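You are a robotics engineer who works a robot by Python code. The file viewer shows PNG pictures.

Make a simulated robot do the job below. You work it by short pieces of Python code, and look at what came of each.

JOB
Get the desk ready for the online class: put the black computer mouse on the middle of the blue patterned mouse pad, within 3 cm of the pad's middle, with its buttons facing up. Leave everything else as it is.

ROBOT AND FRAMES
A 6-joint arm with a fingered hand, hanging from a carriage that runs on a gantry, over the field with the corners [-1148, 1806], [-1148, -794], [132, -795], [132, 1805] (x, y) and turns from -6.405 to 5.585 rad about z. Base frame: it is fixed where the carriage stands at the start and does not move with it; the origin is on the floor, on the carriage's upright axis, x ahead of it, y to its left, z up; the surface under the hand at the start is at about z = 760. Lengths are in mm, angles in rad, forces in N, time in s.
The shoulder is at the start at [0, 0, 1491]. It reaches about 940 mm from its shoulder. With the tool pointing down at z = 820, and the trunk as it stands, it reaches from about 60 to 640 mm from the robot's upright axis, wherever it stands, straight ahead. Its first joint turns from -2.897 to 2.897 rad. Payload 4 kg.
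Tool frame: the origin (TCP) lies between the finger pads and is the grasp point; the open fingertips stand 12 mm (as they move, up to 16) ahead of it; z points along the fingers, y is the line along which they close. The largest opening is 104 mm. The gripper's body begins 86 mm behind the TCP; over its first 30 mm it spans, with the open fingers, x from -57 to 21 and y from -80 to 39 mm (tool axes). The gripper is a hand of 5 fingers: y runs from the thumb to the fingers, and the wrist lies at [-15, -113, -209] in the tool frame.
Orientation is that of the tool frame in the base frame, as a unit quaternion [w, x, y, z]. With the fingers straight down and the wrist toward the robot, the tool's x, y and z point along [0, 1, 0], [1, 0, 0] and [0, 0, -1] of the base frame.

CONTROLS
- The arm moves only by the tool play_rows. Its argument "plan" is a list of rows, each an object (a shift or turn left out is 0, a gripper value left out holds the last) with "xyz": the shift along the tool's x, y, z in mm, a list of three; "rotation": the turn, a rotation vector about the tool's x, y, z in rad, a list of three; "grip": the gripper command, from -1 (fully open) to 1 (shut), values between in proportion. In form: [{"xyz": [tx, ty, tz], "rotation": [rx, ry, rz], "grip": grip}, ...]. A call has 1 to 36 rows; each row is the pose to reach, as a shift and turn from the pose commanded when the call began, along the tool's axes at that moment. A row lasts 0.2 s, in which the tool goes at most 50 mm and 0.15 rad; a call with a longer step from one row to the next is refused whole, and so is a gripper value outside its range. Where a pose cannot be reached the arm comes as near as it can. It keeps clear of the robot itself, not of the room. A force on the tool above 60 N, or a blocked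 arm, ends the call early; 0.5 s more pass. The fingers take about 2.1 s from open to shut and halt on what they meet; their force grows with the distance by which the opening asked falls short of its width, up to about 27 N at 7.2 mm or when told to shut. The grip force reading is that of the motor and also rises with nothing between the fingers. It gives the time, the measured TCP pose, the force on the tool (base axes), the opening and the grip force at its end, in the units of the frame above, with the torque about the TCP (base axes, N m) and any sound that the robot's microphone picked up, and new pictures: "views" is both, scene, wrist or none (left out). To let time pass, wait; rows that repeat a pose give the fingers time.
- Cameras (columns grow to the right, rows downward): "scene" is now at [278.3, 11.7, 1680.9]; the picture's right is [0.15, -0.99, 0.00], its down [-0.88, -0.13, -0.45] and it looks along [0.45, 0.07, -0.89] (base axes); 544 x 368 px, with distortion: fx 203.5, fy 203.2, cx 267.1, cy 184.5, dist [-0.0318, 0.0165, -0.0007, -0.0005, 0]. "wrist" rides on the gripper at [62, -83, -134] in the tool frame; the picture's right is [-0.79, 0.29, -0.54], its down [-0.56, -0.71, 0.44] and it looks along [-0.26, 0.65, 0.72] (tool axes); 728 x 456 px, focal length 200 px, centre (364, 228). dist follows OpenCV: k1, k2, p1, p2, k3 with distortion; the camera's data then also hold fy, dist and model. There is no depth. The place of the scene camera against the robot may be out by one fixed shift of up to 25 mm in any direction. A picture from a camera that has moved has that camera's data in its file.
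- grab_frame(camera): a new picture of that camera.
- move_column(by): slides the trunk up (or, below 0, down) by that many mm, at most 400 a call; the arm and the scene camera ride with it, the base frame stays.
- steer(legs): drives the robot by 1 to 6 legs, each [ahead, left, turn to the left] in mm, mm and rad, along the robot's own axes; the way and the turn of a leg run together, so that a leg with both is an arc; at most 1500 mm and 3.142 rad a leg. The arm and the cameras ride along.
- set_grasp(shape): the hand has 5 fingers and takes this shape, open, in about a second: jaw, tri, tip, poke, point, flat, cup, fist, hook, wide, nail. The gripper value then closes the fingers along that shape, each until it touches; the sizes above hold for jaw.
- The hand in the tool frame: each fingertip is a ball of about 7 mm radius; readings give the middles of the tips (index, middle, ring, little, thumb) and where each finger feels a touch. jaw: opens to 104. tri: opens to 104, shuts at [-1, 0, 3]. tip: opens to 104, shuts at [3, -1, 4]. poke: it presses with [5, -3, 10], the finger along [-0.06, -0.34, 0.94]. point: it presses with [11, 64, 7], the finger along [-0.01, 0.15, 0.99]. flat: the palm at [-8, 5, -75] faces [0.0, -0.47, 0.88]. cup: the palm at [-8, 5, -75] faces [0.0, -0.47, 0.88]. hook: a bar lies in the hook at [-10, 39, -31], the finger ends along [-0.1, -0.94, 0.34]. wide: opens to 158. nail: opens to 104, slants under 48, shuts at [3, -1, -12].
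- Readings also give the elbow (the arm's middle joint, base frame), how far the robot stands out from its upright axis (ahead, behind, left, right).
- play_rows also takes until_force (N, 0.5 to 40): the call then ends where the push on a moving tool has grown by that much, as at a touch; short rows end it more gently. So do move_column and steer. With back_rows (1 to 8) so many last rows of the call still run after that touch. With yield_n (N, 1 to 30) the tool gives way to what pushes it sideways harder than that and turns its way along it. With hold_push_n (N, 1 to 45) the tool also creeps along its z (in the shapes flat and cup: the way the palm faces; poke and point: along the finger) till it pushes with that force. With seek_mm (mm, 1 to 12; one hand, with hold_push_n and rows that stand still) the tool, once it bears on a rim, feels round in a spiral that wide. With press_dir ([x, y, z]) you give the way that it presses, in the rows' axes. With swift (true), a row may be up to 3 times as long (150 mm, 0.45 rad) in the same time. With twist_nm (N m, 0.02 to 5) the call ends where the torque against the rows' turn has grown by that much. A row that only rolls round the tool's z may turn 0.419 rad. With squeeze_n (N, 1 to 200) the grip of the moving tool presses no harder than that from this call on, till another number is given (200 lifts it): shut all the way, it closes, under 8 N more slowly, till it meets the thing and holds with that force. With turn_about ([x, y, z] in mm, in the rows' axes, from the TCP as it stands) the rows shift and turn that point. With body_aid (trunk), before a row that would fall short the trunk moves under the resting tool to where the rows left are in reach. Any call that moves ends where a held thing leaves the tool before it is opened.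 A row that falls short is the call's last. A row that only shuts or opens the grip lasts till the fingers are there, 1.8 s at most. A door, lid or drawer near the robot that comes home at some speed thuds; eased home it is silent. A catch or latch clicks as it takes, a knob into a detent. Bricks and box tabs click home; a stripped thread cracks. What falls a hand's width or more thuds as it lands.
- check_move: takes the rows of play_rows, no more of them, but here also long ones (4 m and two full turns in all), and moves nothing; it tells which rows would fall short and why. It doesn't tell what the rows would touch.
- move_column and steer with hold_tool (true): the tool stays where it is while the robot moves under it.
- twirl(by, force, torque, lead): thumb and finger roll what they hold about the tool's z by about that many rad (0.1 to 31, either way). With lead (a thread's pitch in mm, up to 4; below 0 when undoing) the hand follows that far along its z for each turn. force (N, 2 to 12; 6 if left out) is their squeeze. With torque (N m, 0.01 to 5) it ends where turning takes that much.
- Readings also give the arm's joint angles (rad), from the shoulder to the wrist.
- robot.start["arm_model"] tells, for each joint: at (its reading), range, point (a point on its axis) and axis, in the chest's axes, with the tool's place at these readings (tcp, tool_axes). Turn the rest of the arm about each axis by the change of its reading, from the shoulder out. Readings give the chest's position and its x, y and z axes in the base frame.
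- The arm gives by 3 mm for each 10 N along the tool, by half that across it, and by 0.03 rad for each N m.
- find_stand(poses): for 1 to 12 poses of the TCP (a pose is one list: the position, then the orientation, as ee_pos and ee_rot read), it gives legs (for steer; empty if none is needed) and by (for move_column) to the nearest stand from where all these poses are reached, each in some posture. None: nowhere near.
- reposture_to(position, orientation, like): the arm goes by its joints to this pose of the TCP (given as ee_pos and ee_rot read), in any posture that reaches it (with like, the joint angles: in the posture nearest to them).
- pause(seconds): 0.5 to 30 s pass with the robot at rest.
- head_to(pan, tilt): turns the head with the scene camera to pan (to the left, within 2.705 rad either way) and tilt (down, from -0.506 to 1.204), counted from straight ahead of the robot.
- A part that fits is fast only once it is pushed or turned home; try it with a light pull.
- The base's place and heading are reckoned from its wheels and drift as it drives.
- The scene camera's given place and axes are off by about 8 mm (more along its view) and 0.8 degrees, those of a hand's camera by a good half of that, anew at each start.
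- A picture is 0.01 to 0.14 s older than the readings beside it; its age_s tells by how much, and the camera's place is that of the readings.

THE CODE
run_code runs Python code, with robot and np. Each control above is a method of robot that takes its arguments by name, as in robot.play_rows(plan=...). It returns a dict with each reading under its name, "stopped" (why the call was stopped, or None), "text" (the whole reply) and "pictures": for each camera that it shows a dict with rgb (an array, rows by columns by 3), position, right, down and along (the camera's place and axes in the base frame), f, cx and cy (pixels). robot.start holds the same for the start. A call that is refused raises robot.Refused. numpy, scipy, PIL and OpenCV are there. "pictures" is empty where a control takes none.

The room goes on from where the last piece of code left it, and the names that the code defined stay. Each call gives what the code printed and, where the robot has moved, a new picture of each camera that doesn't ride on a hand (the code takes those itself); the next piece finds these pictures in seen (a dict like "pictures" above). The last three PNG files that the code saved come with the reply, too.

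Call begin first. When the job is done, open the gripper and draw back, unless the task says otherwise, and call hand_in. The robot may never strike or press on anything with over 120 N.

Request:
begin()

```text
The code runs in /workdir/runs/start0.
time_s: 0.0
ee_pos: [389.4, 98.8, 993.6]
ee_rot: [-0.001, 0.707, 0.707, 0.0]
ft_force: [-0.1, -0.3, -0.4]
wrist_torque: [0.02, 0.0, 0.0]
opening: 103.6
grip_force: 0.1
shape: jaw
fingertips: [[11.7, 58.0, 2.8], [-9.9, 58.6, 4.1], [-30.5, 58.6, 0.4], [-55.1, 55.1, -18.0], [-0.3, -58.7, 1.4]]
joint angles: [-0.56, -0.037, 0.0, 2.08, 1.297, -1.234, -0.815]
elbow: [20.7, 13.2, 1114.3]
trunk travel left (down, up): [-442.0, 156.0]
robot x, y, heading: [-4.1, 4.3, -0.003]
stands out: [465.0, 98.0, 200.0, 98.0]
chest position: [0.3, -0.6, 1492.4]
chest axes: [[1.0, 0.0, 0.0], [0.0, 1.0, 0.0], [0.0, 0.0, 1.0]]
head pan, tilt: [0.148, 1.1]
at 0 s; pictures: scene
```

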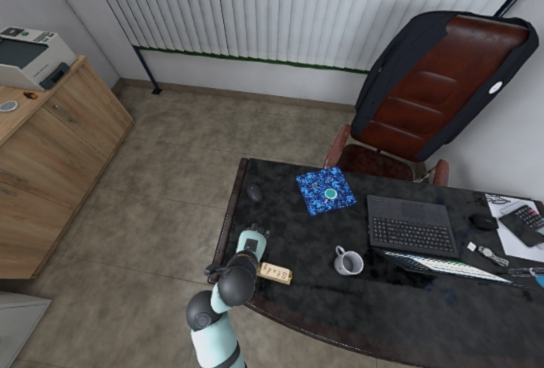

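```python
from PIL import Image
import cv2
print(robot.start.keys())
print(robot.start['text'])
print(robot.start['arm_model'])
r = robot.grab_frame(camera='scene')
print(r.keys())
p = r['pictures']['scene']
print({k:v for k,v in p.items() if k!='rgb'})
im = Image.fromarray(p['rgb'])
im.crop((200,130,544,330)).resize((1376,800), Image.BICUBIC).save('s0.png')
r = robot.grab_frame(camera='wrist')
w = r['pictures']['wrist']
print({k:v for k,v in w.items() if k!='rgb'})
Image.fromarray(w['rgb']).resize((1456,912), Image.BICUBIC).save('w0.png')
```

```text
dict_keys(['stopped', 'text', 'time_s', 'ee_pos', 'ee_rot', 'ft_force', 'wrist_torque', 'opening', 'grip_force', 'shape', 'fingertips', 'joint angles', 'elbow', 'trunk travel left (down, up)', 'robot x, y, heading', 'stands out', 'chest position', 'chest axes', 'head pan, tilt', 'pictures', 'arm_model'])
time_s: 0.0
ee_pos: [389.4, 98.8, 993.6]
ee_rot: [-0.001, 0.707, 0.707, 0.0]
ft_force: [-0.1, -0.3, -0.4]
wrist_torque: [0.02, 0.0, 0.0]
opening: 103.6
grip_force: 0.1
shape: jaw
fingertips: [[11.7, 58.0, 2.8], [-9.9, 58.6, 4.1], [-30.5, 58.6, 0.4], [-55.1, 55.1, -18.0], [-0.3, -58.7, 1.4]]
joint angles: [-0.56, -0.037, 0.0, 2.08, 1.297, -1.234, -0.815]
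elbow: [20.7, 13.2, 1114.3]
trunk travel left (down, up): [-442.0, 156.0]
robot x, y, heading: [-4.1, 4.3, -0.003]
stands out: [465.0, 98.0, 200.0, 98.0]
chest position: [0.3, -0.6, 1492.4]
chest axes: [[1.0, 0.0, 0.0], [0.0, 1.0, 0.0], [0.0, 0.0, 1.0]]
head pan, tilt: [0.148, 1.1]
{'at': [-0.56043, -0.03578, 0.0, 2.08026, 1.29626, -1.23377, -0.81577], 'range': [[-2.86234, 2.86234], [-1.15192, 2.16421], [0.0, 0.0], [0.03491, 2.56563], [-1.46608, 1.46608], [-2.00713, 2.00713], [-3.00197, 3.00197]], 'point': [[0.0, 0.0, 102.8], [0.0, 0.0, 0.0], [-3.4, -2.1, -112.7], [20.4, 12.8, -377.0], [220.3, 138.2, -298.2], [276.2, 84.5, -288.5], [318.3, 84.6, -344.5]], 'axis': [[0.0, 0.0, -1.0], [0.5316, -0.847, 0.0], [0.0, 0.0, 0.0], [0.5316, -0.847, 0.0], [0.3863, 0.2424, -0.8899], [-0.5815, -0.6849, -0.439], [0.6013, 0.0016, -0.799]], 'slides': [False, False, False, False, False, False, False], 'tcp': [389.5, 99.9, -497.8], 'tool_axes': [[-0.0005, 1.0, 0.0016], [1.0, 0.0005, -0.0006], [-0.0006, 0.0016, -1.0]]}
dict_keys(['stopped', 'text', 'taken', 'pictures'])
{'position': array([ 278.3,   11.7, 1680.9]), 'right': array([ 0.1484, -0.9889,  0.    ]), 'down': array([-0.8814, -0.1322, -0.4535]), 'along': array([ 0.4485,  0.0673, -0.8913]), 'f': 203.5, 'cx': 267.1, 'cy': 184.5, 'fy': 203.2, 'dist': array([-0.0318,  0.0165, -0.0007, -0.0005,  0.    ]), 'model': 'radial', 'age_s': 0.103}
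{'position': array([ 306.1,  161.8, 1128.9]), 'right': array([ 0.2889, -0.789 ,  0.5422]), 'down': array([-0.7058, -0.5582, -0.4362]), 'along': array([ 0.6468, -0.2567, -0.7183]), 'f': 200.1, 'cx': 364.0, 'cy': 228.0, 'age_s': 0.081}
at 0 s; pictures: s0.png, w0.png
```

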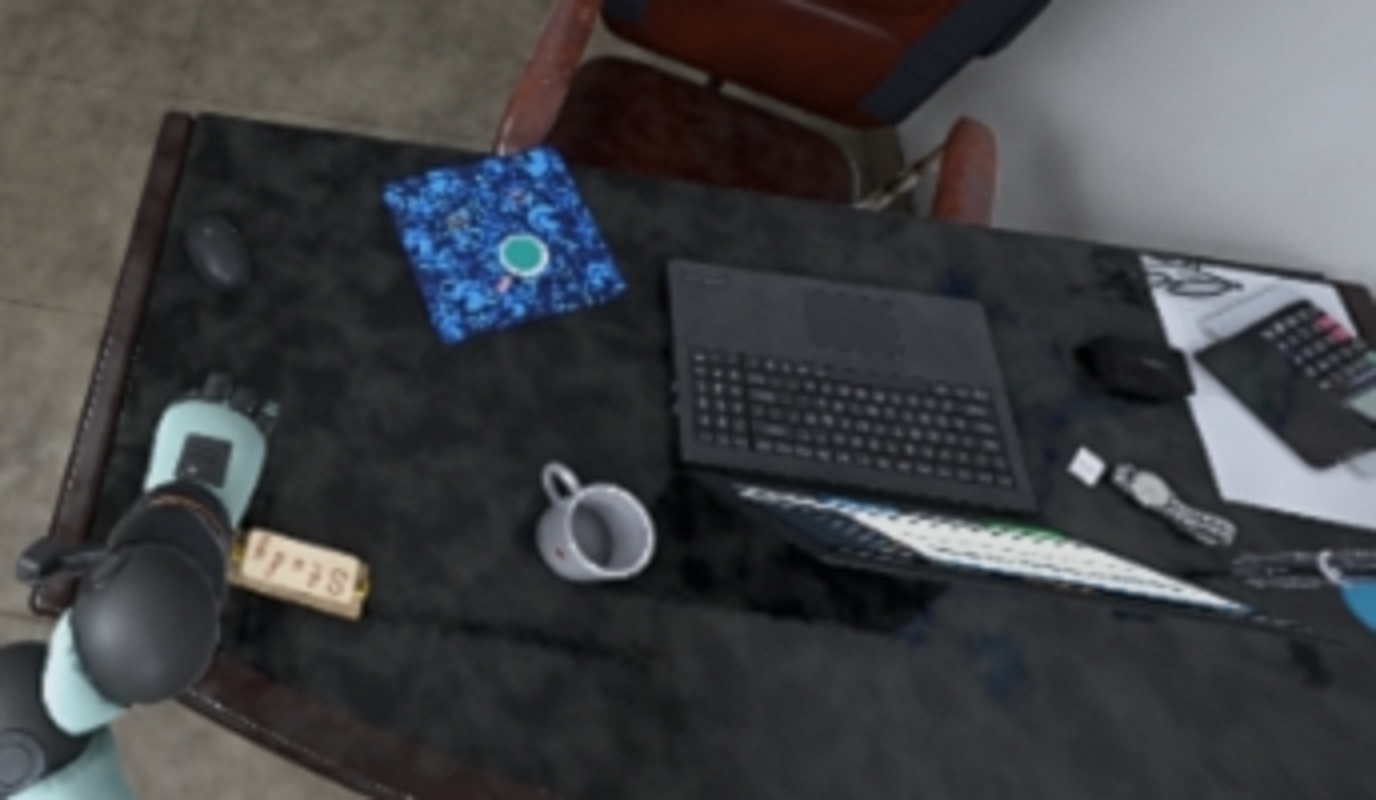

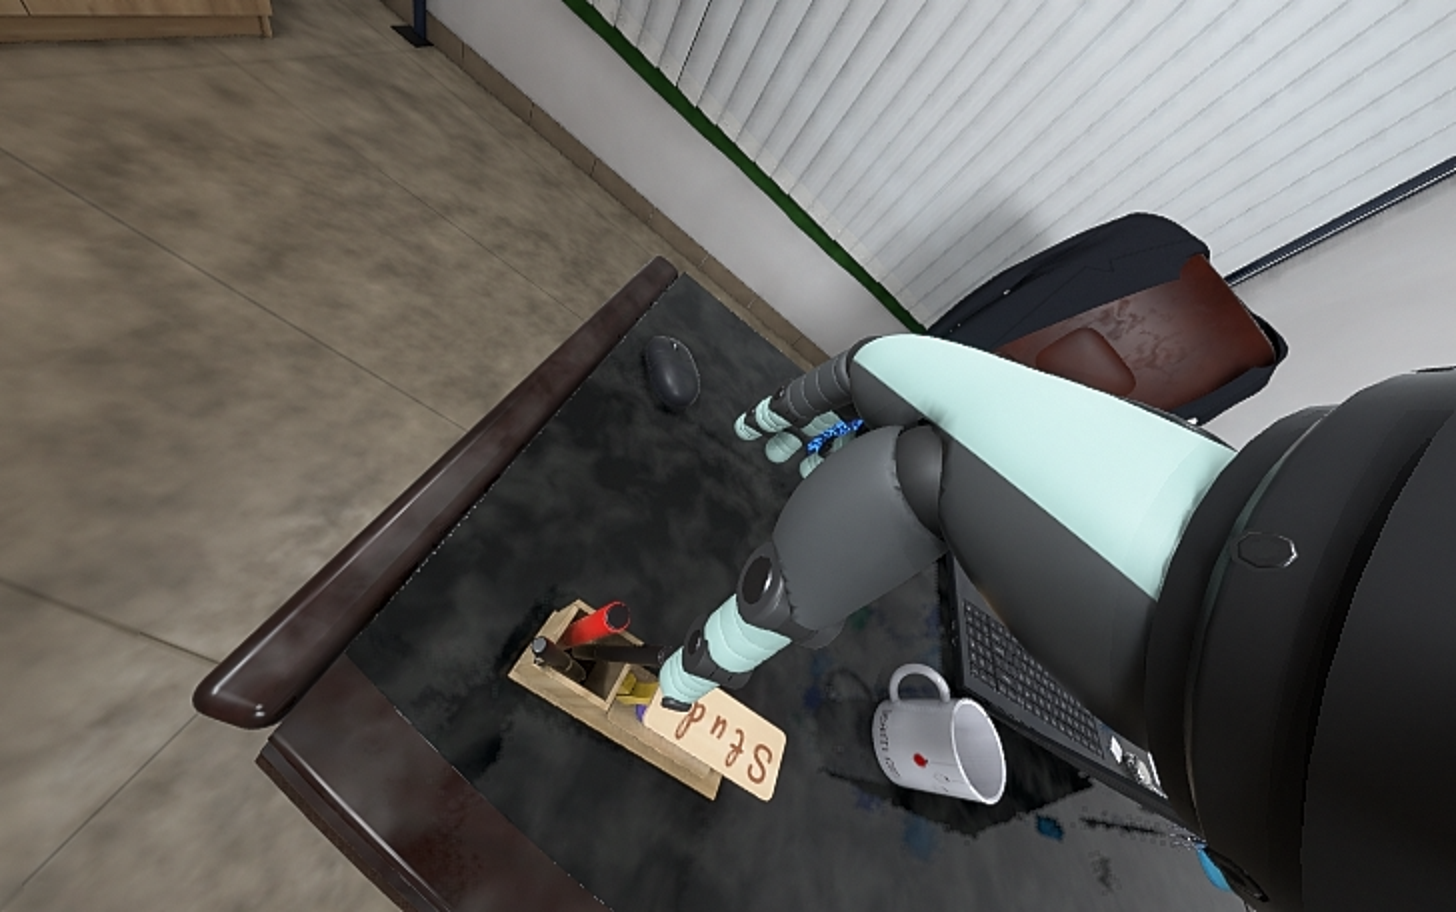

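```python
from scipy.spatial.transform import Rotation as Rot
def ray(p,u,v):
    if 'dist' in p:
        K=np.array([[p['f'],0,p['cx']],[0,p.get('fy',p['f']),p['cy']],[0,0,1]])
        x,y=cv2.undistortPoints(np.array([[[u,v]]],float),K,np.array(p['dist']))[0,0]
    else:
        x=(u-p['cx'])/p['f']; y=(v-p['cy'])/p['f']
    d=x*np.array(p['right'])+y*np.array(p['down'])+np.array(p['along'])
    return np.array(p['position'],float), d/np.linalg.norm(d)
def hit(p,u,v,z=760):
    o,d=ray(p,u,v); return o+d*(z-o[2])/d[2]
def proj(p,X):
    X=np.array(X,float)-p['position']
    c=np.array([X@p['right'],X@p['down'],X@p['along']])
    if 'dist' in p:
        K=np.array([[p['f'],0,p['cx']],[0,p.get('fy',p['f']),p['cy']],[0,0,1]])
        return cv2.projectPoints(c[None],np.zeros(3),np.zeros(3),K,np.array(p['dist']))[0][0,0]
    return np.array([p['cx']+p['f']*c[0]/c[2],p['cy']+p['f']*c[1]/c[2]])
def tri(obs):
    A=np.zeros((3,3));b=np.zeros(3)
    for p_,u,v in obs:
        o,d=ray(p_,u,v);M=np.eye(3)-np.outer(d,d);A+=M;b+=M@o
    X=np.linalg.solve(A,b)
    return X,[np.round(proj(p_,X)-[u,v],1) for p_,u,v in obs]
def crop(p,box,s,name,gamma=1.0):
    a=p['rgb']
    if gamma!=1: a=(255*(a/255.)**gamma).astype(np.uint8)
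    im=Image.fromarray(a).crop(box); im.resize((im.width*s,im.height*s),Image.BICUBIC).save(name)
np.set_printoptions(precision=3,suppress=True)
S0=p;W0=w
f=lambda x,y:(200+x/4-.5+.125,130+y/4-.5+.125)
for n,xy,z in [('mouse',(218,255),775),('c1',(383,186),762),('c2',(553,146),762),('c3',(627,291),762),('c4',(447,346),762),('disc',(523,255),762),('other',(1135,368),775),('mug',(612,530),850),('lap',(670,260),770),('lapscr',(700,475),980)]:
    print(n,hit(S0,*f(*xy),z))
print(hit(W0,336,186,775), tri([(S0,*f(218,255)),(W0,336,186)]))
r=robot.head_to(pan=-0.75,tilt=0.95)
S1=r['pictures']['scene']
print(r['text'])
crop(S1,(130,90,430,290),4,'s1.png',0.6)
```

```text
mouse [676.538 135.572 775.   ]
c1 [810.597 -56.499 762.   ]
c2 [ 905.499 -275.927  762.   ]
c3 [ 708.276 -364.258  762.   ]
c4 [ 606.183 -149.803  762.   ]
disc [ 738.27 -237.46  762.  ]
other [ 690.9   -940.486  775.   ]
mug [ 411.786 -302.744  850.   ]
lap [ 754.21  -415.968  770.   ]
lapscr [ 445.795 -328.864  980.   ]
[686.144 147.127 775.   ] (array([676.455, 141.218, 780.779]), [array([-1.2, -0.6]), array([1.5, 2.4])])
time_s: 1.6
ee_pos: [389.4, 98.8, 993.6]
ee_rot: [-0.001, 0.707, 0.707, 0.0]
ft_force: [0.0, -0.1, -0.2]
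wrist_torque: [-0.01, 0.0, -0.02]
opening: 103.6
grip_force: 0.0
shape: jaw
fingertips: [[11.7, 58.0, 2.8], [-9.9, 58.6, 4.1], [-30.5, 58.6, 0.4], [-55.1, 55.1, -18.0], [-0.3, -58.7, 1.4]]
joint angles: [-0.56, -0.037, 0.0, 2.08, 1.297, -1.234, -0.815]
elbow: [20.7, 13.2, 1114.3]
trunk travel left (down, up): [-442.0, 156.0]
robot x, y, heading: [-4.1, 4.3, -0.003]
stands out: [466.0, 98.0, 200.0, 114.0]
chest position: [0.3, -0.6, 1492.4]
chest axes: [[1.0, 0.0, 0.0], [0.0, 1.0, 0.0], [0.0, 0.0, 1.0]]
head pan, tilt: [-0.749, 0.951]
at 2 s; pictures: scene, s1.png
```

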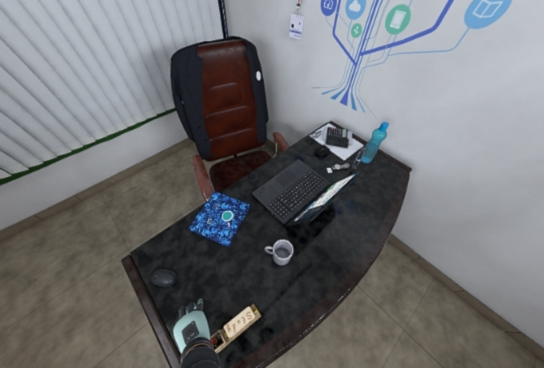

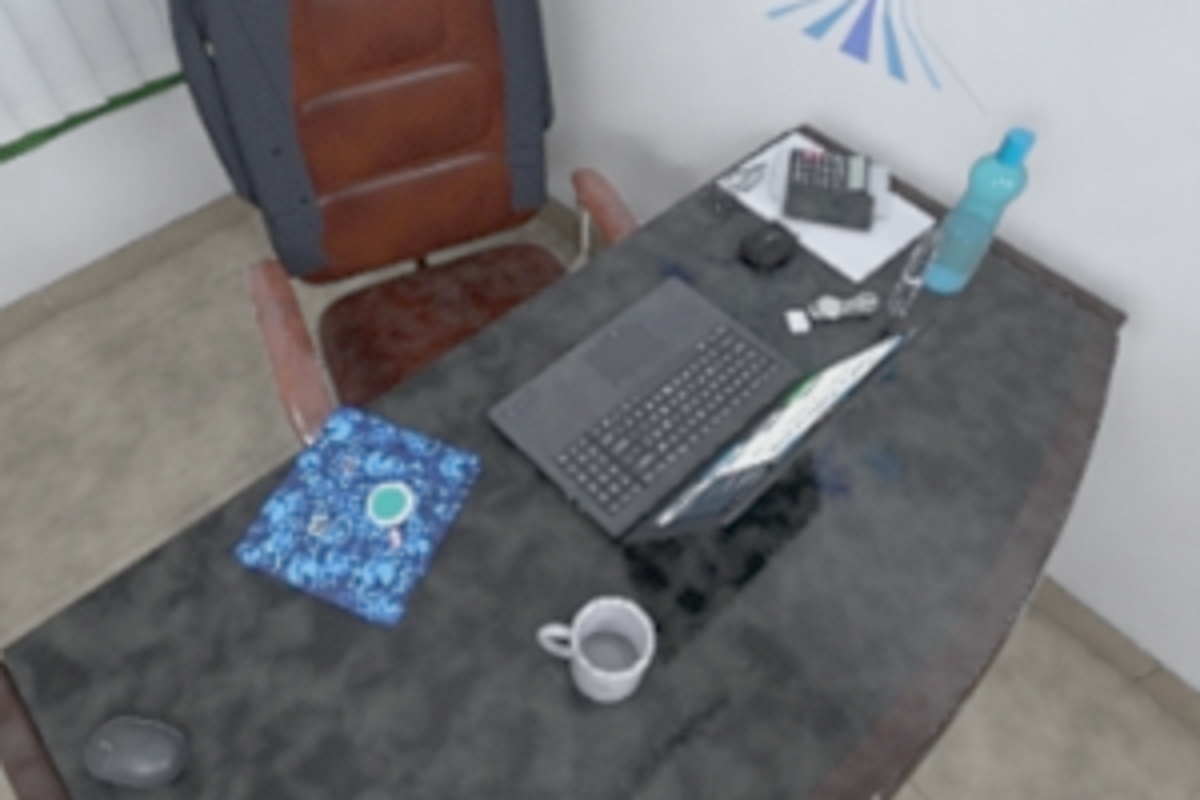

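```python
def brief(r):
    for k in ['stopped','time_s','ee_pos','ee_rot','ft_force','opening','grip_force','joint angles','elbow','robot x, y, heading','trunk travel left (down, up)']:
        print(k, r.get(k), end=' | ')
    print()
r=robot.move_column(by=150); brief(r)
r=robot.steer(legs=[[110,-350,0]]); brief(r)
r=robot.head_to(pan=0,tilt=1.2)
S2=r['pictures']['scene']
W2=robot.grab_frame(camera='wrist')['pictures']['wrist']
crop(W2,(0,0,728,456),2,'w.png',0.8)
```

```text
stopped None | time_s 3.9 | ee_pos [389.3, 100.0, 1143.0] | ee_rot [-0.002, 0.707, 0.707, 0.0] | ft_force [-0.8, -0.1, 0.3] | opening 103.9 | grip_force 0.1 | joint angles [-0.56, -0.031, 0.0, 2.079, 1.306, -1.236, -0.826] | elbow [24.7, 11.0, 1262.5] | robot x, y, heading [-4.1, 4.3, -0.003] | trunk travel left (down, up) [-592.0, 6.0] | 
stopped None | time_s 6.1 | ee_pos [500.6, -252.1, 1143.3] | ee_rot [-0.001, 0.706, 0.708, 0.0] | ft_force [1.1, 0.4, 0.4] | opening 103.9 | grip_force 0.0 | joint angles [-0.562, -0.033, 0.0, 2.082, 1.309, -1.236, -0.829] | elbow [130.6, -338.7, 1264.2] | robot x, y, heading [111.8, -354.8, 0.002] | trunk travel left (down, up) [-591.0, 7.0] |
at 8 s; pictures: scene, w.png
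```

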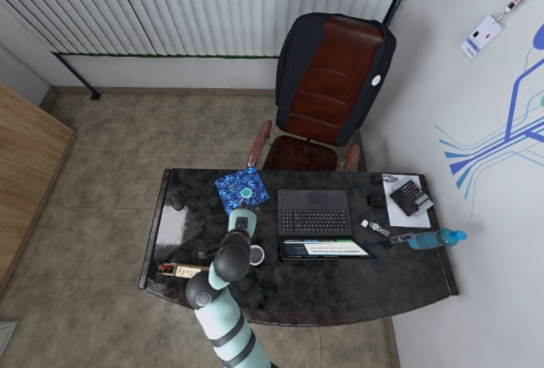

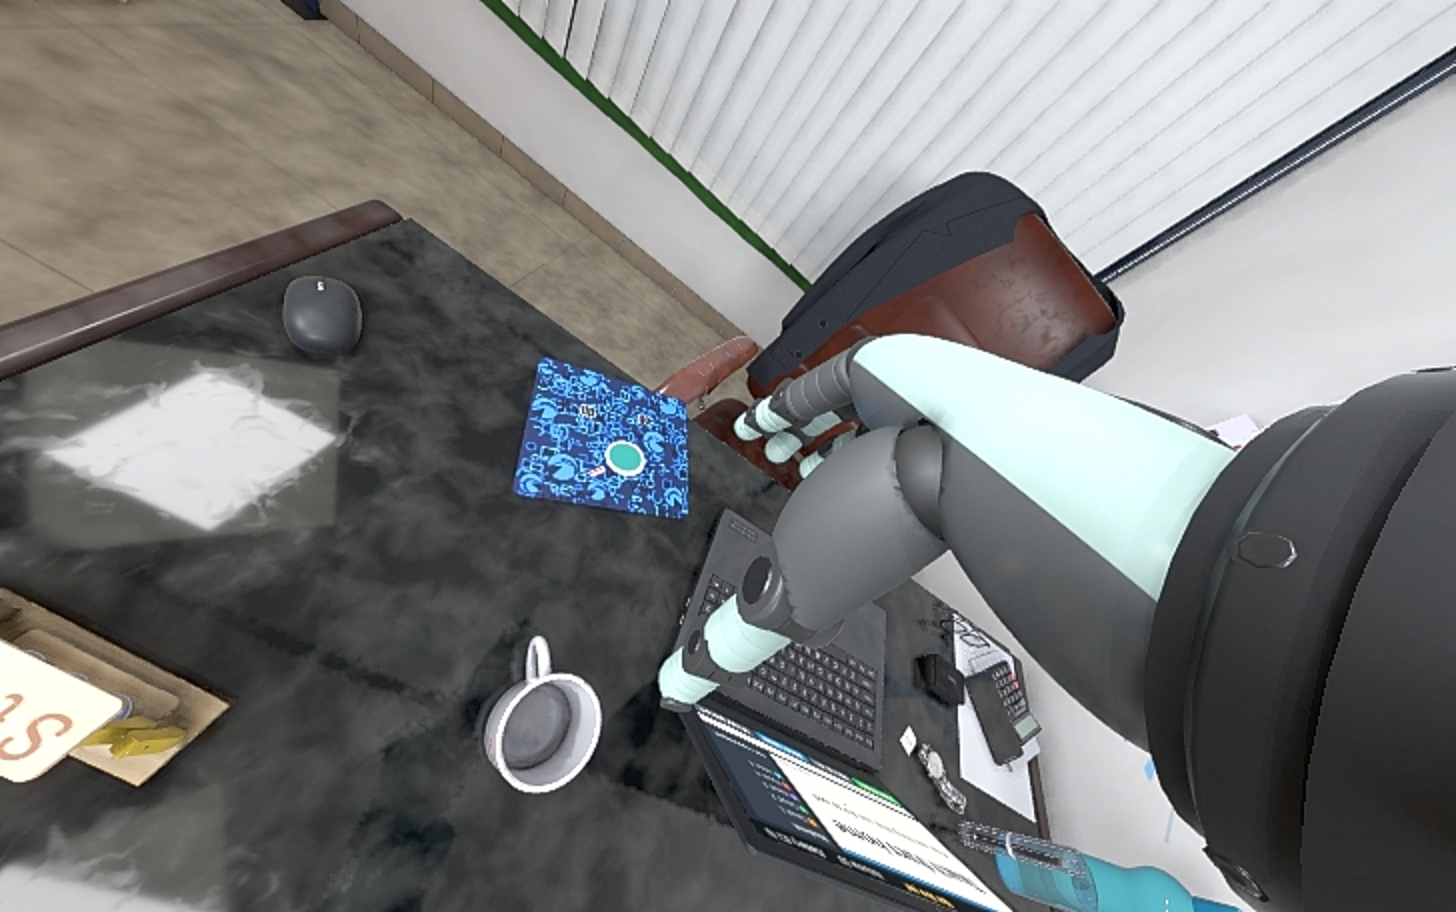

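```python
r=robot.steer(legs=[[0,-400,0]]); brief(r)
S3=r['pictures']['scene']
W3=robot.grab_frame(camera='wrist')['pictures']['wrist']
crop(W3,(0,0,728,456),2,'w.png',0.7)
print(proj(W3,[690,-940,775]),proj(S3,[690,-940,775]))
u,v=proj(S3,[690,-940,775]).astype(int)
crop(S3,(u-50,v-40,u+50,v+40),8,'s.png',0.6)
```

```text
stopped None | time_s 10.2 | ee_pos [501.8, -650.8, 1143.8] | ee_rot [0.0, 0.706, 0.709, 0.0] | ft_force [0.1, 0.5, -0.2] | opening 103.9 | grip_force 0.0 | joint angles [-0.562, -0.033, 0.0, 2.082, 1.311, -1.234, -0.829] | elbow [130.0, -742.5, 1263.7] | robot x, y, heading [110.1, -751.2, 0.002] | trunk travel left (down, up) [-591.0, 7.0] | 
[390.589 300.204] [302.512 201.984]
at 10 s; pictures: scene, w.png, s.png
```

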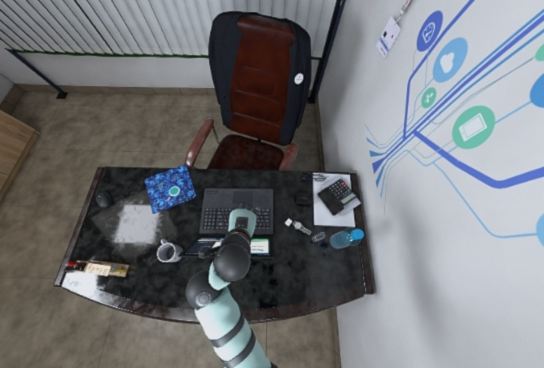

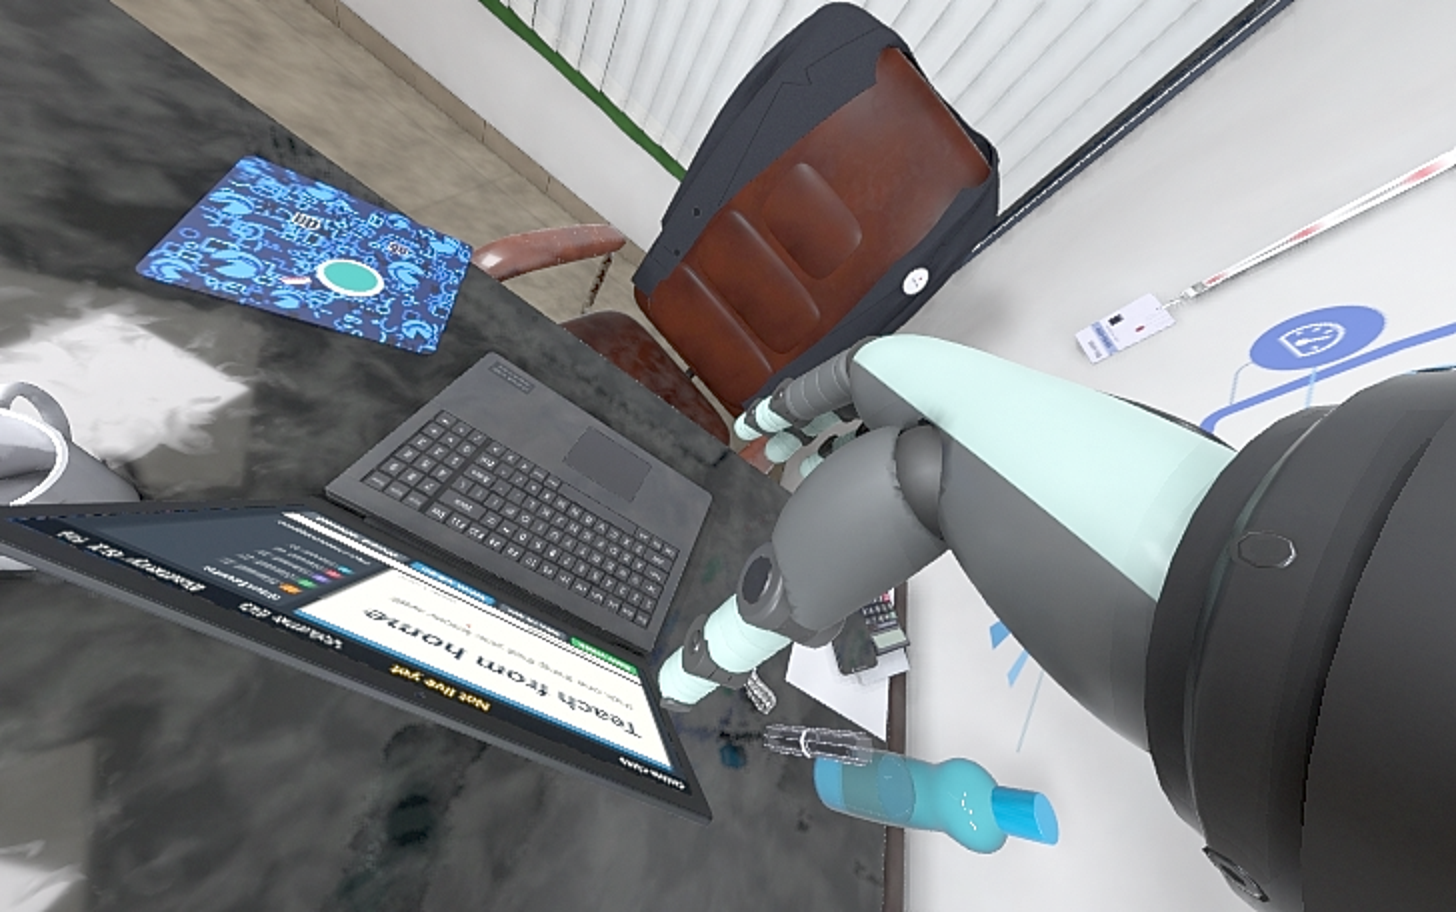

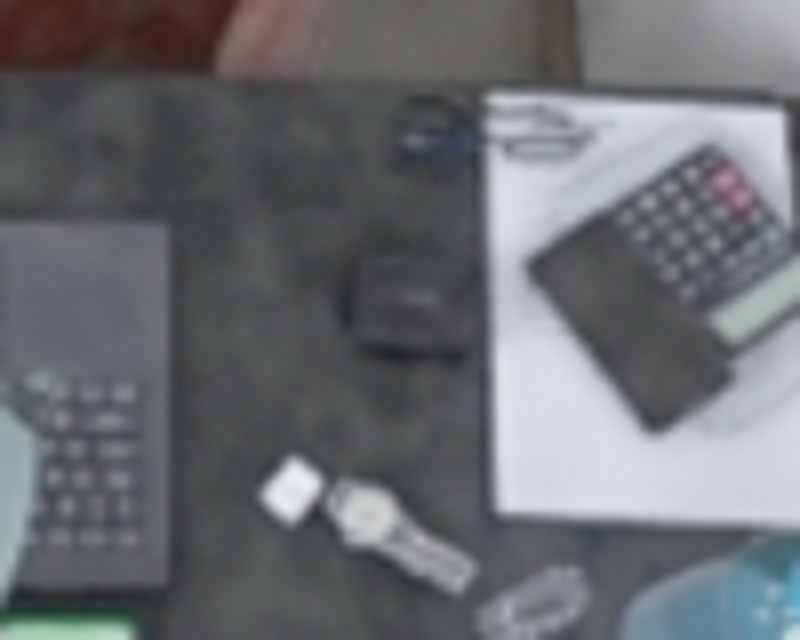

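```python
def q2R(q): return Rot.from_quat([q[1],q[2],q[3],q[0]]).as_matrix()
def R2q(R):
    x,y,z,w=Rot.from_matrix(R).as_quat(); return [w,x,y,z]
def state():
    return robot.pause(seconds=0.5)
R0=np.array([[0,1,0],[1,0,0],[0,0,-1.]]).T
def Rz(a): return Rot.from_rotvec([0,0,a]).as_matrix()
def rows_to(P,R,cur,step=35,astep=0.1,grip=None):
    Pc=np.array(cur['ee_pos']);Rc=q2R(cur['ee_rot'])
    d=Rc.T@(np.array(P,float)-Pc); rv=Rot.from_matrix(Rc.T@R).as_rotvec()
    n=int(max(1,np.ceil(np.linalg.norm(d)/step),np.ceil(np.linalg.norm(rv)/astep)))
    rows=[]
    for i in range(1,n+1):
        row={'xyz':(d*i/n).tolist(),'rotation':(rv*i/n).tolist()}
        if grip is not None: row['grip']=grip
        rows.append(row)
    return rows
def go(P,R,step=35,astep=0.1,grip=None,**kw):
    cur=state()
    rows=rows_to(P,R,cur,step,astep,grip)
    r=robot.play_rows(plan=rows,**kw); brief(r); return r
def chk(P,R):
    r=robot.check_move(plan=rows_to(P,R,state(),100,0.3)); print(r['text'])
def wrist():
    return robot.grab_frame(camera='wrist')['pictures']['wrist']
chk([590,-800,1120],Rz(-0.6)@R0)
```

```text
every row is in reach
fingertips at the last pose, as now bent (base frame): [[643.0, -823.0, 1116.0], [632.0, -841.0, 1115.0], [621.0, -859.0, 1119.0], [604.0, -876.0, 1137.0], [541.0, -766.0, 1117.0]]
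at 11 s; pictures: scene
```

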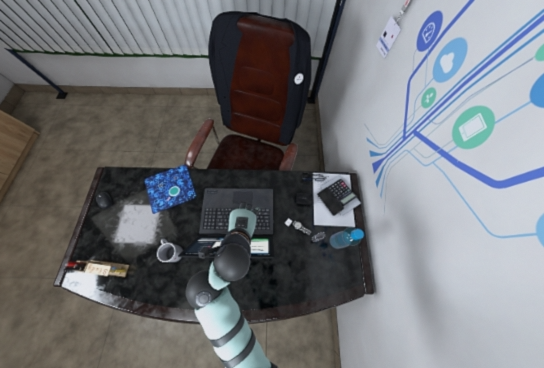

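```python
r=go([620,-870,1100],Rz(-0.5)@R0)
W4=wrist()
crop(W4,(0,0,728,456),2,'w.png',0.7)
u,v=proj(W4,[690,-940,775]).astype(int)
crop(W4,(u-60,v-50,u+60,v+50),7,'s.png',0.55)
```

```text
stopped None | time_s 13.3 | ee_pos [619.1, -869.9, 1098.5] | ee_rot [-0.002, 0.859, 0.513, -0.001] | ft_force [-0.1, -0.1, -0.5] | opening 103.9 | grip_force 0.1 | joint angles [0.086, 0.152, 0.0, 1.646, 0.597, -1.127, -0.213] | elbow [207.2, -759.4, 1275.4] | robot x, y, heading [111.9, -751.3, 0.009] | trunk travel left (down, up) [-591.0, 7.0] |
at 13 s; pictures: scene, w.png, s.png
```

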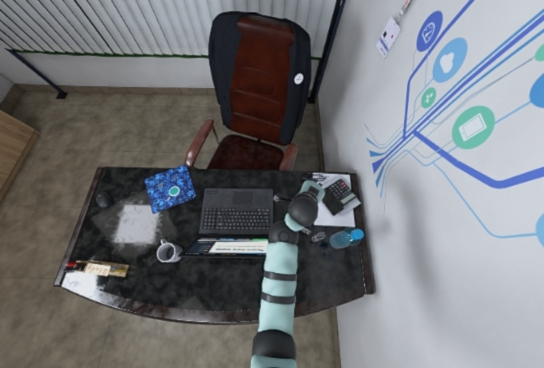

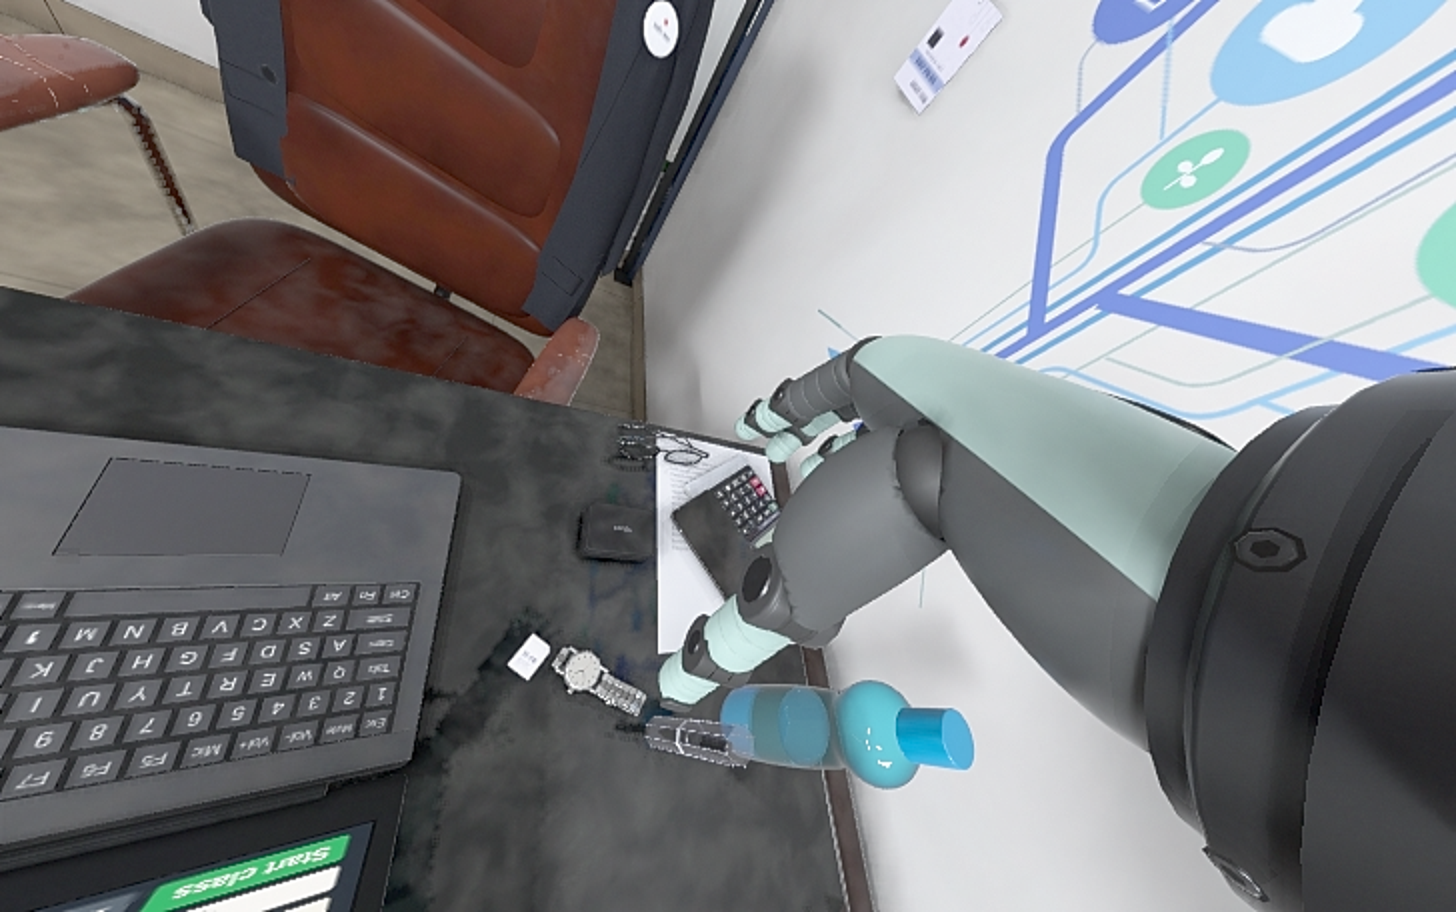

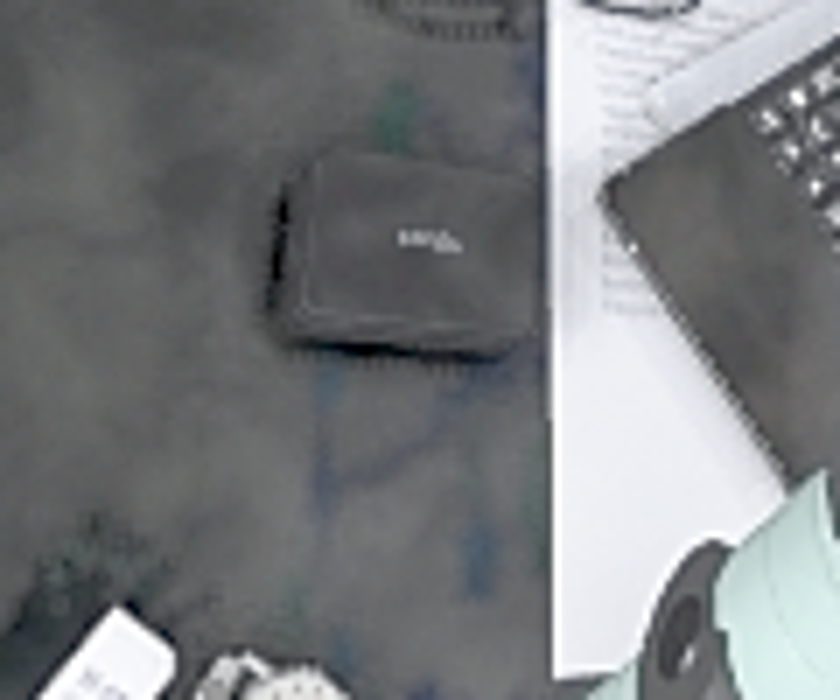

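```python
r=go([520,-680,1143],R0)
r=robot.steer(legs=[[0,500,0]]); brief(r)
S5=r['pictures']['scene']
chk([720,-260,1000],R0)
```

```text
stopped None | time_s 15.6 | ee_pos [520.2, -678.8, 1143.8] | ee_rot [0.002, 0.707, 0.707, 0.001] | ft_force [0.2, -0.3, -0.5] | opening 103.9 | grip_force 0.0 | joint angles [-0.417, -0.061, 0.0, 2.07, 0.995, -1.271, -0.63] | elbow [126.3, -747.2, 1263.6] | robot x, y, heading [112.0, -751.3, 0.009] | trunk travel left (down, up) [-591.0, 7.0] | 
stopped None | time_s 18.5 | ee_pos [516.8, -184.1, 1142.8] | ee_rot [0.001, 0.708, 0.706, 0.001] | ft_force [-1.1, 0.5, -0.1] | opening 103.9 | grip_force 0.0 | joint angles [-0.414, -0.059, 0.0, 2.068, 0.99, -1.272, -0.628] | elbow [122.0, -252.2, 1263.9] | robot x, y, heading [109.9, -257.4, 0.007] | trunk travel left (down, up) [-591.0, 7.0] | 
every row is in reach
fingertips at the last pose, as now bent (base frame): [[779.0, -249.0, 997.0], [780.0, -270.0, 996.0], [780.0, -291.0, 1000.0], [776.0, -315.0, 1018.0], [662.0, -261.0, 998.0]]
at 19 s; pictures: scene
```

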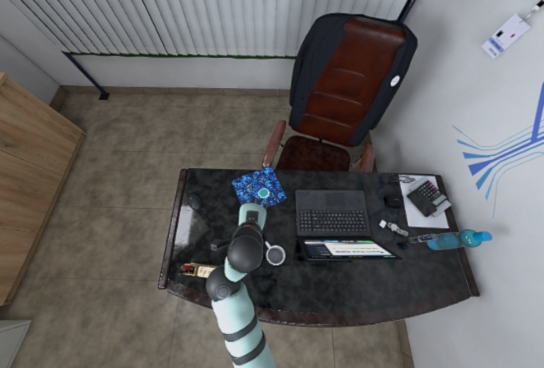

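```python
r=go([730,-260,1000],R0)
W5=wrist()
crop(W5,(0,0,728,456),2,'w.png',0.8)
```

```text
stopped None | time_s 21.7 | ee_pos [731.3, -260.2, 1000.9] | ee_rot [-0.001, 0.707, 0.707, 0.0] | ft_force [-0.1, 0.6, -0.5] | opening 103.9 | grip_force 0.1 | joint angles [0.044, 0.466, 0.0, 0.867, -0.031, -0.688, -0.01] | elbow [314.9, -266.2, 1319.3] | robot x, y, heading [109.8, -256.9, 0.007] | trunk travel left (down, up) [-591.0, 7.0] |
at 22 s; pictures: scene, w.png
```

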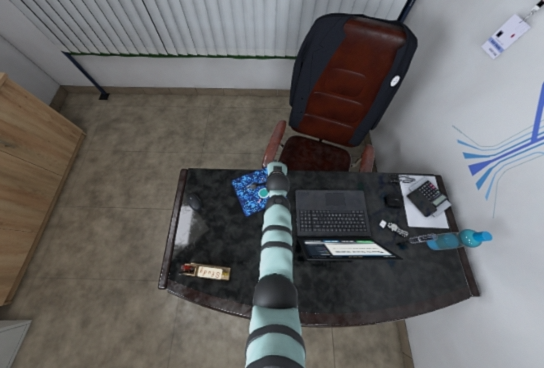

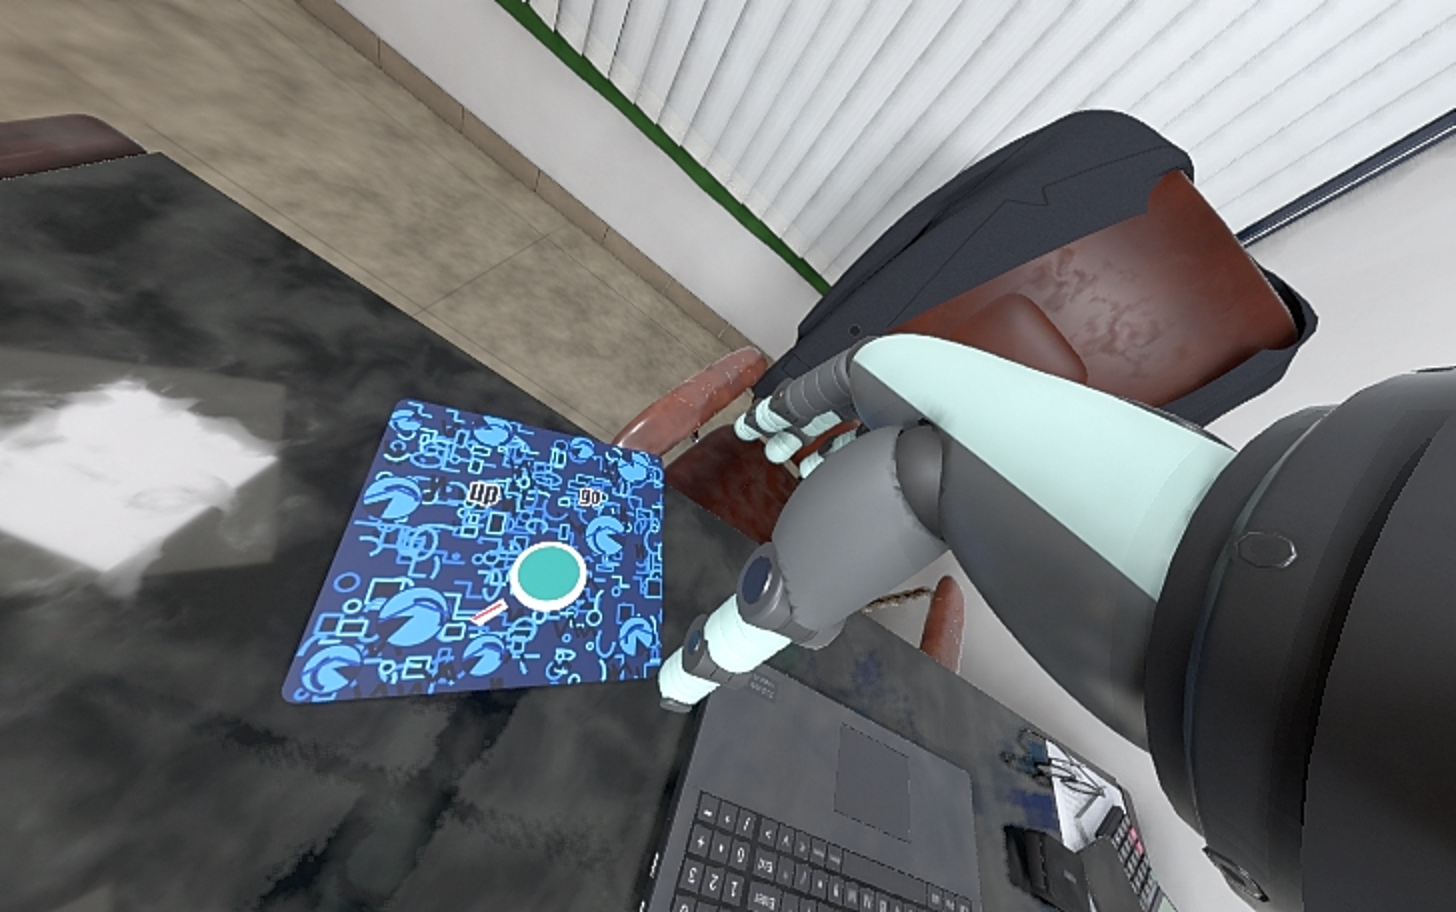

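```python
h=lambda x,y:(x/2-.25,y/2-.25)
c5=[(396,399),(664,454),(662,679),(279,704)]
c2=[(540,357),(688,402),(688,519),(512,494)]
c3=[(246,153),(474,246),(435,356),(133,270)]
C=[]
for a,b,c in zip(c5,c2,c3):
    X,e=tri([(W5,*h(*a)),(W2,*h(*b)),(W3,*h(*c))]); print(X,e,hit(W5,*h(*a),762)); C.append(X)
C=np.array(C);print(C.mean(0))
print(tri([(W5,*h(548,576)),(W2,*h(625,458)),(W3,*h(350,277))]))
print(np.mean([hit(W5,*h(*a),762) for a in c5],0))
r=go([600,-260,1050],R0)
r=robot.steer(legs=[[15,500,0]]); brief(r)
```

```text
[819.609 -40.968 771.657] [array([ 1.4, -1.4]), array([0.5, 0. ]), array([-1.9,  0.6])] [820.785 -37.195 762.   ]
[ 924.664 -258.266  771.561] [array([0.9, 0.1]), array([-0.3, -0.4]), array([-0.3,  0.4])] [ 930.724 -257.9    762.   ]
[ 724.662 -351.163  769.222] [array([ 0.8, -2.3]), array([0.7, 0.4]), array([-1.8,  0.5])] [ 722.38  -354.279  762.   ]
[ 624.057 -133.567  770.675] [array([ 0.5, -1.4]), array([ 1.1, -0.5]), array([-2.5,  0.8])] [ 622.247 -132.606  762.   ]
[ 773.248 -195.991  770.779]
(array([ 753.995, -222.094,  770.22 ]), [array([ 1.1, -1.4]), array([0.4, 0.1]), array([-1.5,  0.5])])
[ 774.034 -195.495  762.   ]
stopped None | time_s 23.4 | ee_pos [602.2, -260.8, 1049.8] | ee_rot [0.0, 0.705, 0.709, 0.0] | ft_force [-0.3, 0.2, -0.2] | opening 103.9 | grip_force 0.1 | joint angles [0.068, 0.04, 0.0, 1.623, -0.079, -1.016, 0.01] | elbow [163.8, -261.9, 1265.4] | robot x, y, heading [109.9, -256.9, 0.007] | trunk travel left (down, up) [-591.0, 7.0] | 
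stopped None | time_s 26.4 | ee_pos [613.9, 236.5, 1048.8] | ee_rot [-0.001, 0.705, 0.709, -0.001] | ft_force [0.1, 0.0, -1.3] | opening 103.9 | grip_force 0.1 | joint angles [0.068, 0.042, 0.0, 1.62, -0.08, -1.018, 0.01] | elbow [177.0, 236.5, 1264.6] | robot x, y, heading [122.4, 239.5, 0.003] | trunk travel left (down, up) [-591.0, 7.0] |
at 26 s; pictures: scene
```

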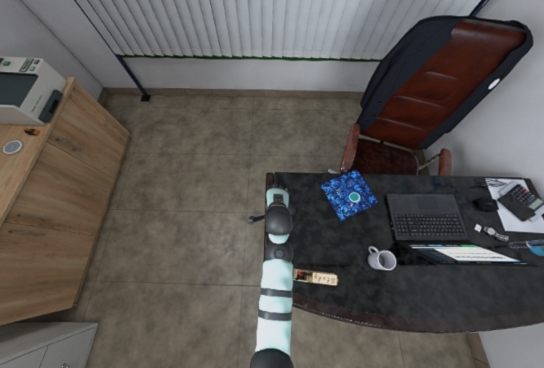

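```python
r=go([660,100,1040],R0)
r=robot.move_column(by=-110); brief(r)
W6=wrist()
crop(W6,(0,0,728,456),2,'w.png',0.7)
Rg=Rz(np.radians(-65))@R0
chk([680,145,920],Rg)
chk([680,145,780],Rg)
```

```text
stopped None | time_s 28.5 | ee_pos [661.0, 99.8, 1041.6] | ee_rot [-0.002, 0.709, 0.706, 0.001] | ft_force [-0.5, -0.9, -0.6] | opening 103.9 | grip_force 0.0 | joint angles [0.424, 0.264, 0.0, 1.307, -0.421, -0.929, 0.002] | elbow [244.3, 186.8, 1286.1] | robot x, y, heading [122.4, 239.9, 0.003] | trunk travel left (down, up) [-591.0, 7.0] | 
stopped None | time_s 30.4 | ee_pos [660.0, 100.6, 929.3] | ee_rot [-0.001, 0.709, 0.706, 0.0] | ft_force [-0.9, 0.0, 0.5] | opening 103.9 | grip_force 0.1 | joint angles [0.422, 0.262, 0.0, 1.306, -0.415, -0.925, -0.002] | elbow [246.1, 187.2, 1177.5] | robot x, y, heading [122.4, 239.9, 0.003] | trunk travel left (down, up) [-481.0, 117.0] | 
every row is in reach
fingertips at the last pose, as now bent (base frame): [[715.0, 96.0, 918.0], [697.0, 86.0, 917.0], [678.0, 78.0, 921.0], [654.0, 71.0, 939.0], [656.0, 198.0, 919.0]]
would fall short: row 4 (row 4: the arm is stretched; short by 33.0 mm and 0.227 rad; the last pose is in reach with the trunk moved by -150.0 mm; with body_aid the robot looks for a place from which the rows are in reach)
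fingertips at the last pose, as now bent (base frame): [[716.0, 96.0, 778.0], [697.0, 86.0, 777.0], [678.0, 77.0, 781.0], [655.0, 71.0, 799.0], [656.0, 197.0, 779.0]]
at 31 s; pictures: scene, w.png
```

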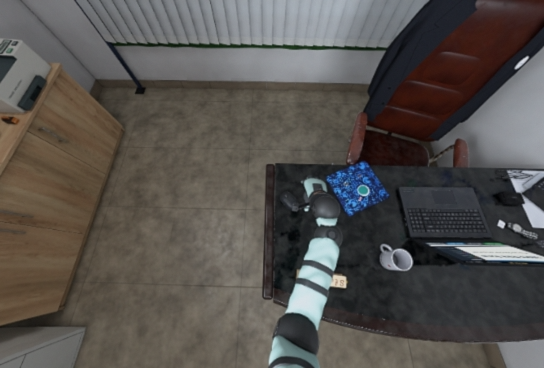

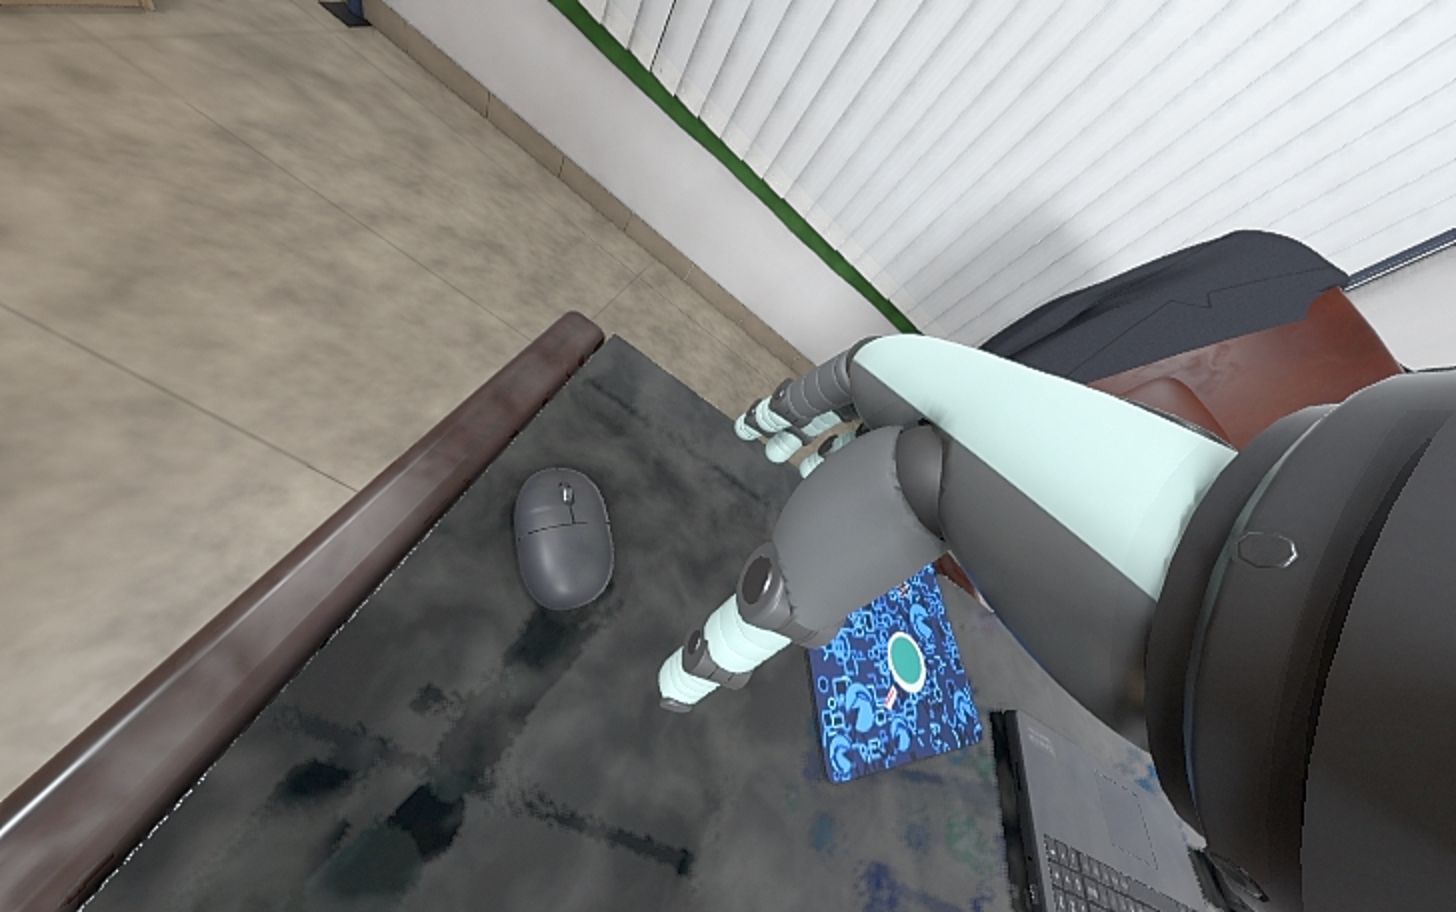

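```python
print(hit(W6,*h(562,467),778),hit(W6,*h(566,611),778),hit(W6,*h(513,530),778),hit(W6,*h(613,545),778))
r=go([665,150,1000],Rz(np.radians(-30))@R0)
r=robot.move_column(by=-130); brief(r)
W7=wrist()
u,v=proj(W7,[685,150,778]).astype(int);B7=(u-70,v-70,u+70,v+70);print(B7)
crop(W7,B7,6,'a.png',0.7)
r=go([685,150,870],Rg)
W8=wrist()
u,v=proj(W8,[685,150,778]).astype(int);B8=(u-70,v-70,u+70,v+70);print(B8)
crop(W8,B8,6,'b.png',0.7)
u,v=proj(W6,[685,150,778]).astype(int);B6=(u-70,v-70,u+70,v+70);print(B6)
crop(W6,B6,6,'c.png',0.7)
```

```text
[729.798 179.045 778.   ] [643.461 122.824 778.   ] [672.27  179.461 778.   ] [697.243 116.932 778.   ]
stopped None | time_s 33.6 | ee_pos [665.5, 150.3, 1000.1] | ee_rot [0.001, 0.866, 0.5, 0.001] | ft_force [0.7, -0.9, 0.0] | opening 103.9 | grip_force 0.1 | joint angles [-0.014, 0.258, 0.0, 1.541, 0.766, -1.105, -0.264] | elbow [254.8, 243.1, 1178.1] | robot x, y, heading [122.4, 239.9, 0.003] | trunk travel left (down, up) [-481.0, 117.0] | 
stopped None | time_s 35.7 | ee_pos [665.3, 149.7, 870.7] | ee_rot [0.003, 0.866, 0.501, 0.0] | ft_force [0.7, -0.5, 0.2] | opening 103.9 | grip_force 0.0 | joint angles [-0.016, 0.262, 0.0, 1.543, 0.775, -1.108, -0.274] | elbow [257.2, 241.9, 1050.9] | robot x, y, heading [122.4, 239.9, 0.003] | trunk travel left (down, up) [-351.0, 247.0] | 
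(np.int64(248), np.int64(206), np.int64(388), np.int64(346))
stopped None | time_s 38.1 | ee_pos [686.2, 150.5, 872.0] | ee_rot [-0.002, 0.976, 0.218, 0.001] | ft_force [-0.5, 0.5, 0.2] | opening 103.9 | grip_force 0.1 | joint angles [-0.161, 0.559, 0.0, 1.075, 1.372, -0.944, -0.098] | elbow [352.7, 278.0, 1102.5] | robot x, y, heading [122.4, 239.9, 0.003] | trunk travel left (down, up) [-351.0, 247.0] | 
(np.int64(250), np.int64(222), np.int64(390), np.int64(362))
(np.int64(211), np.int64(197), np.int64(351), np.int64(337))
at 38 s; pictures: scene, a.png, b.png, c.png
```

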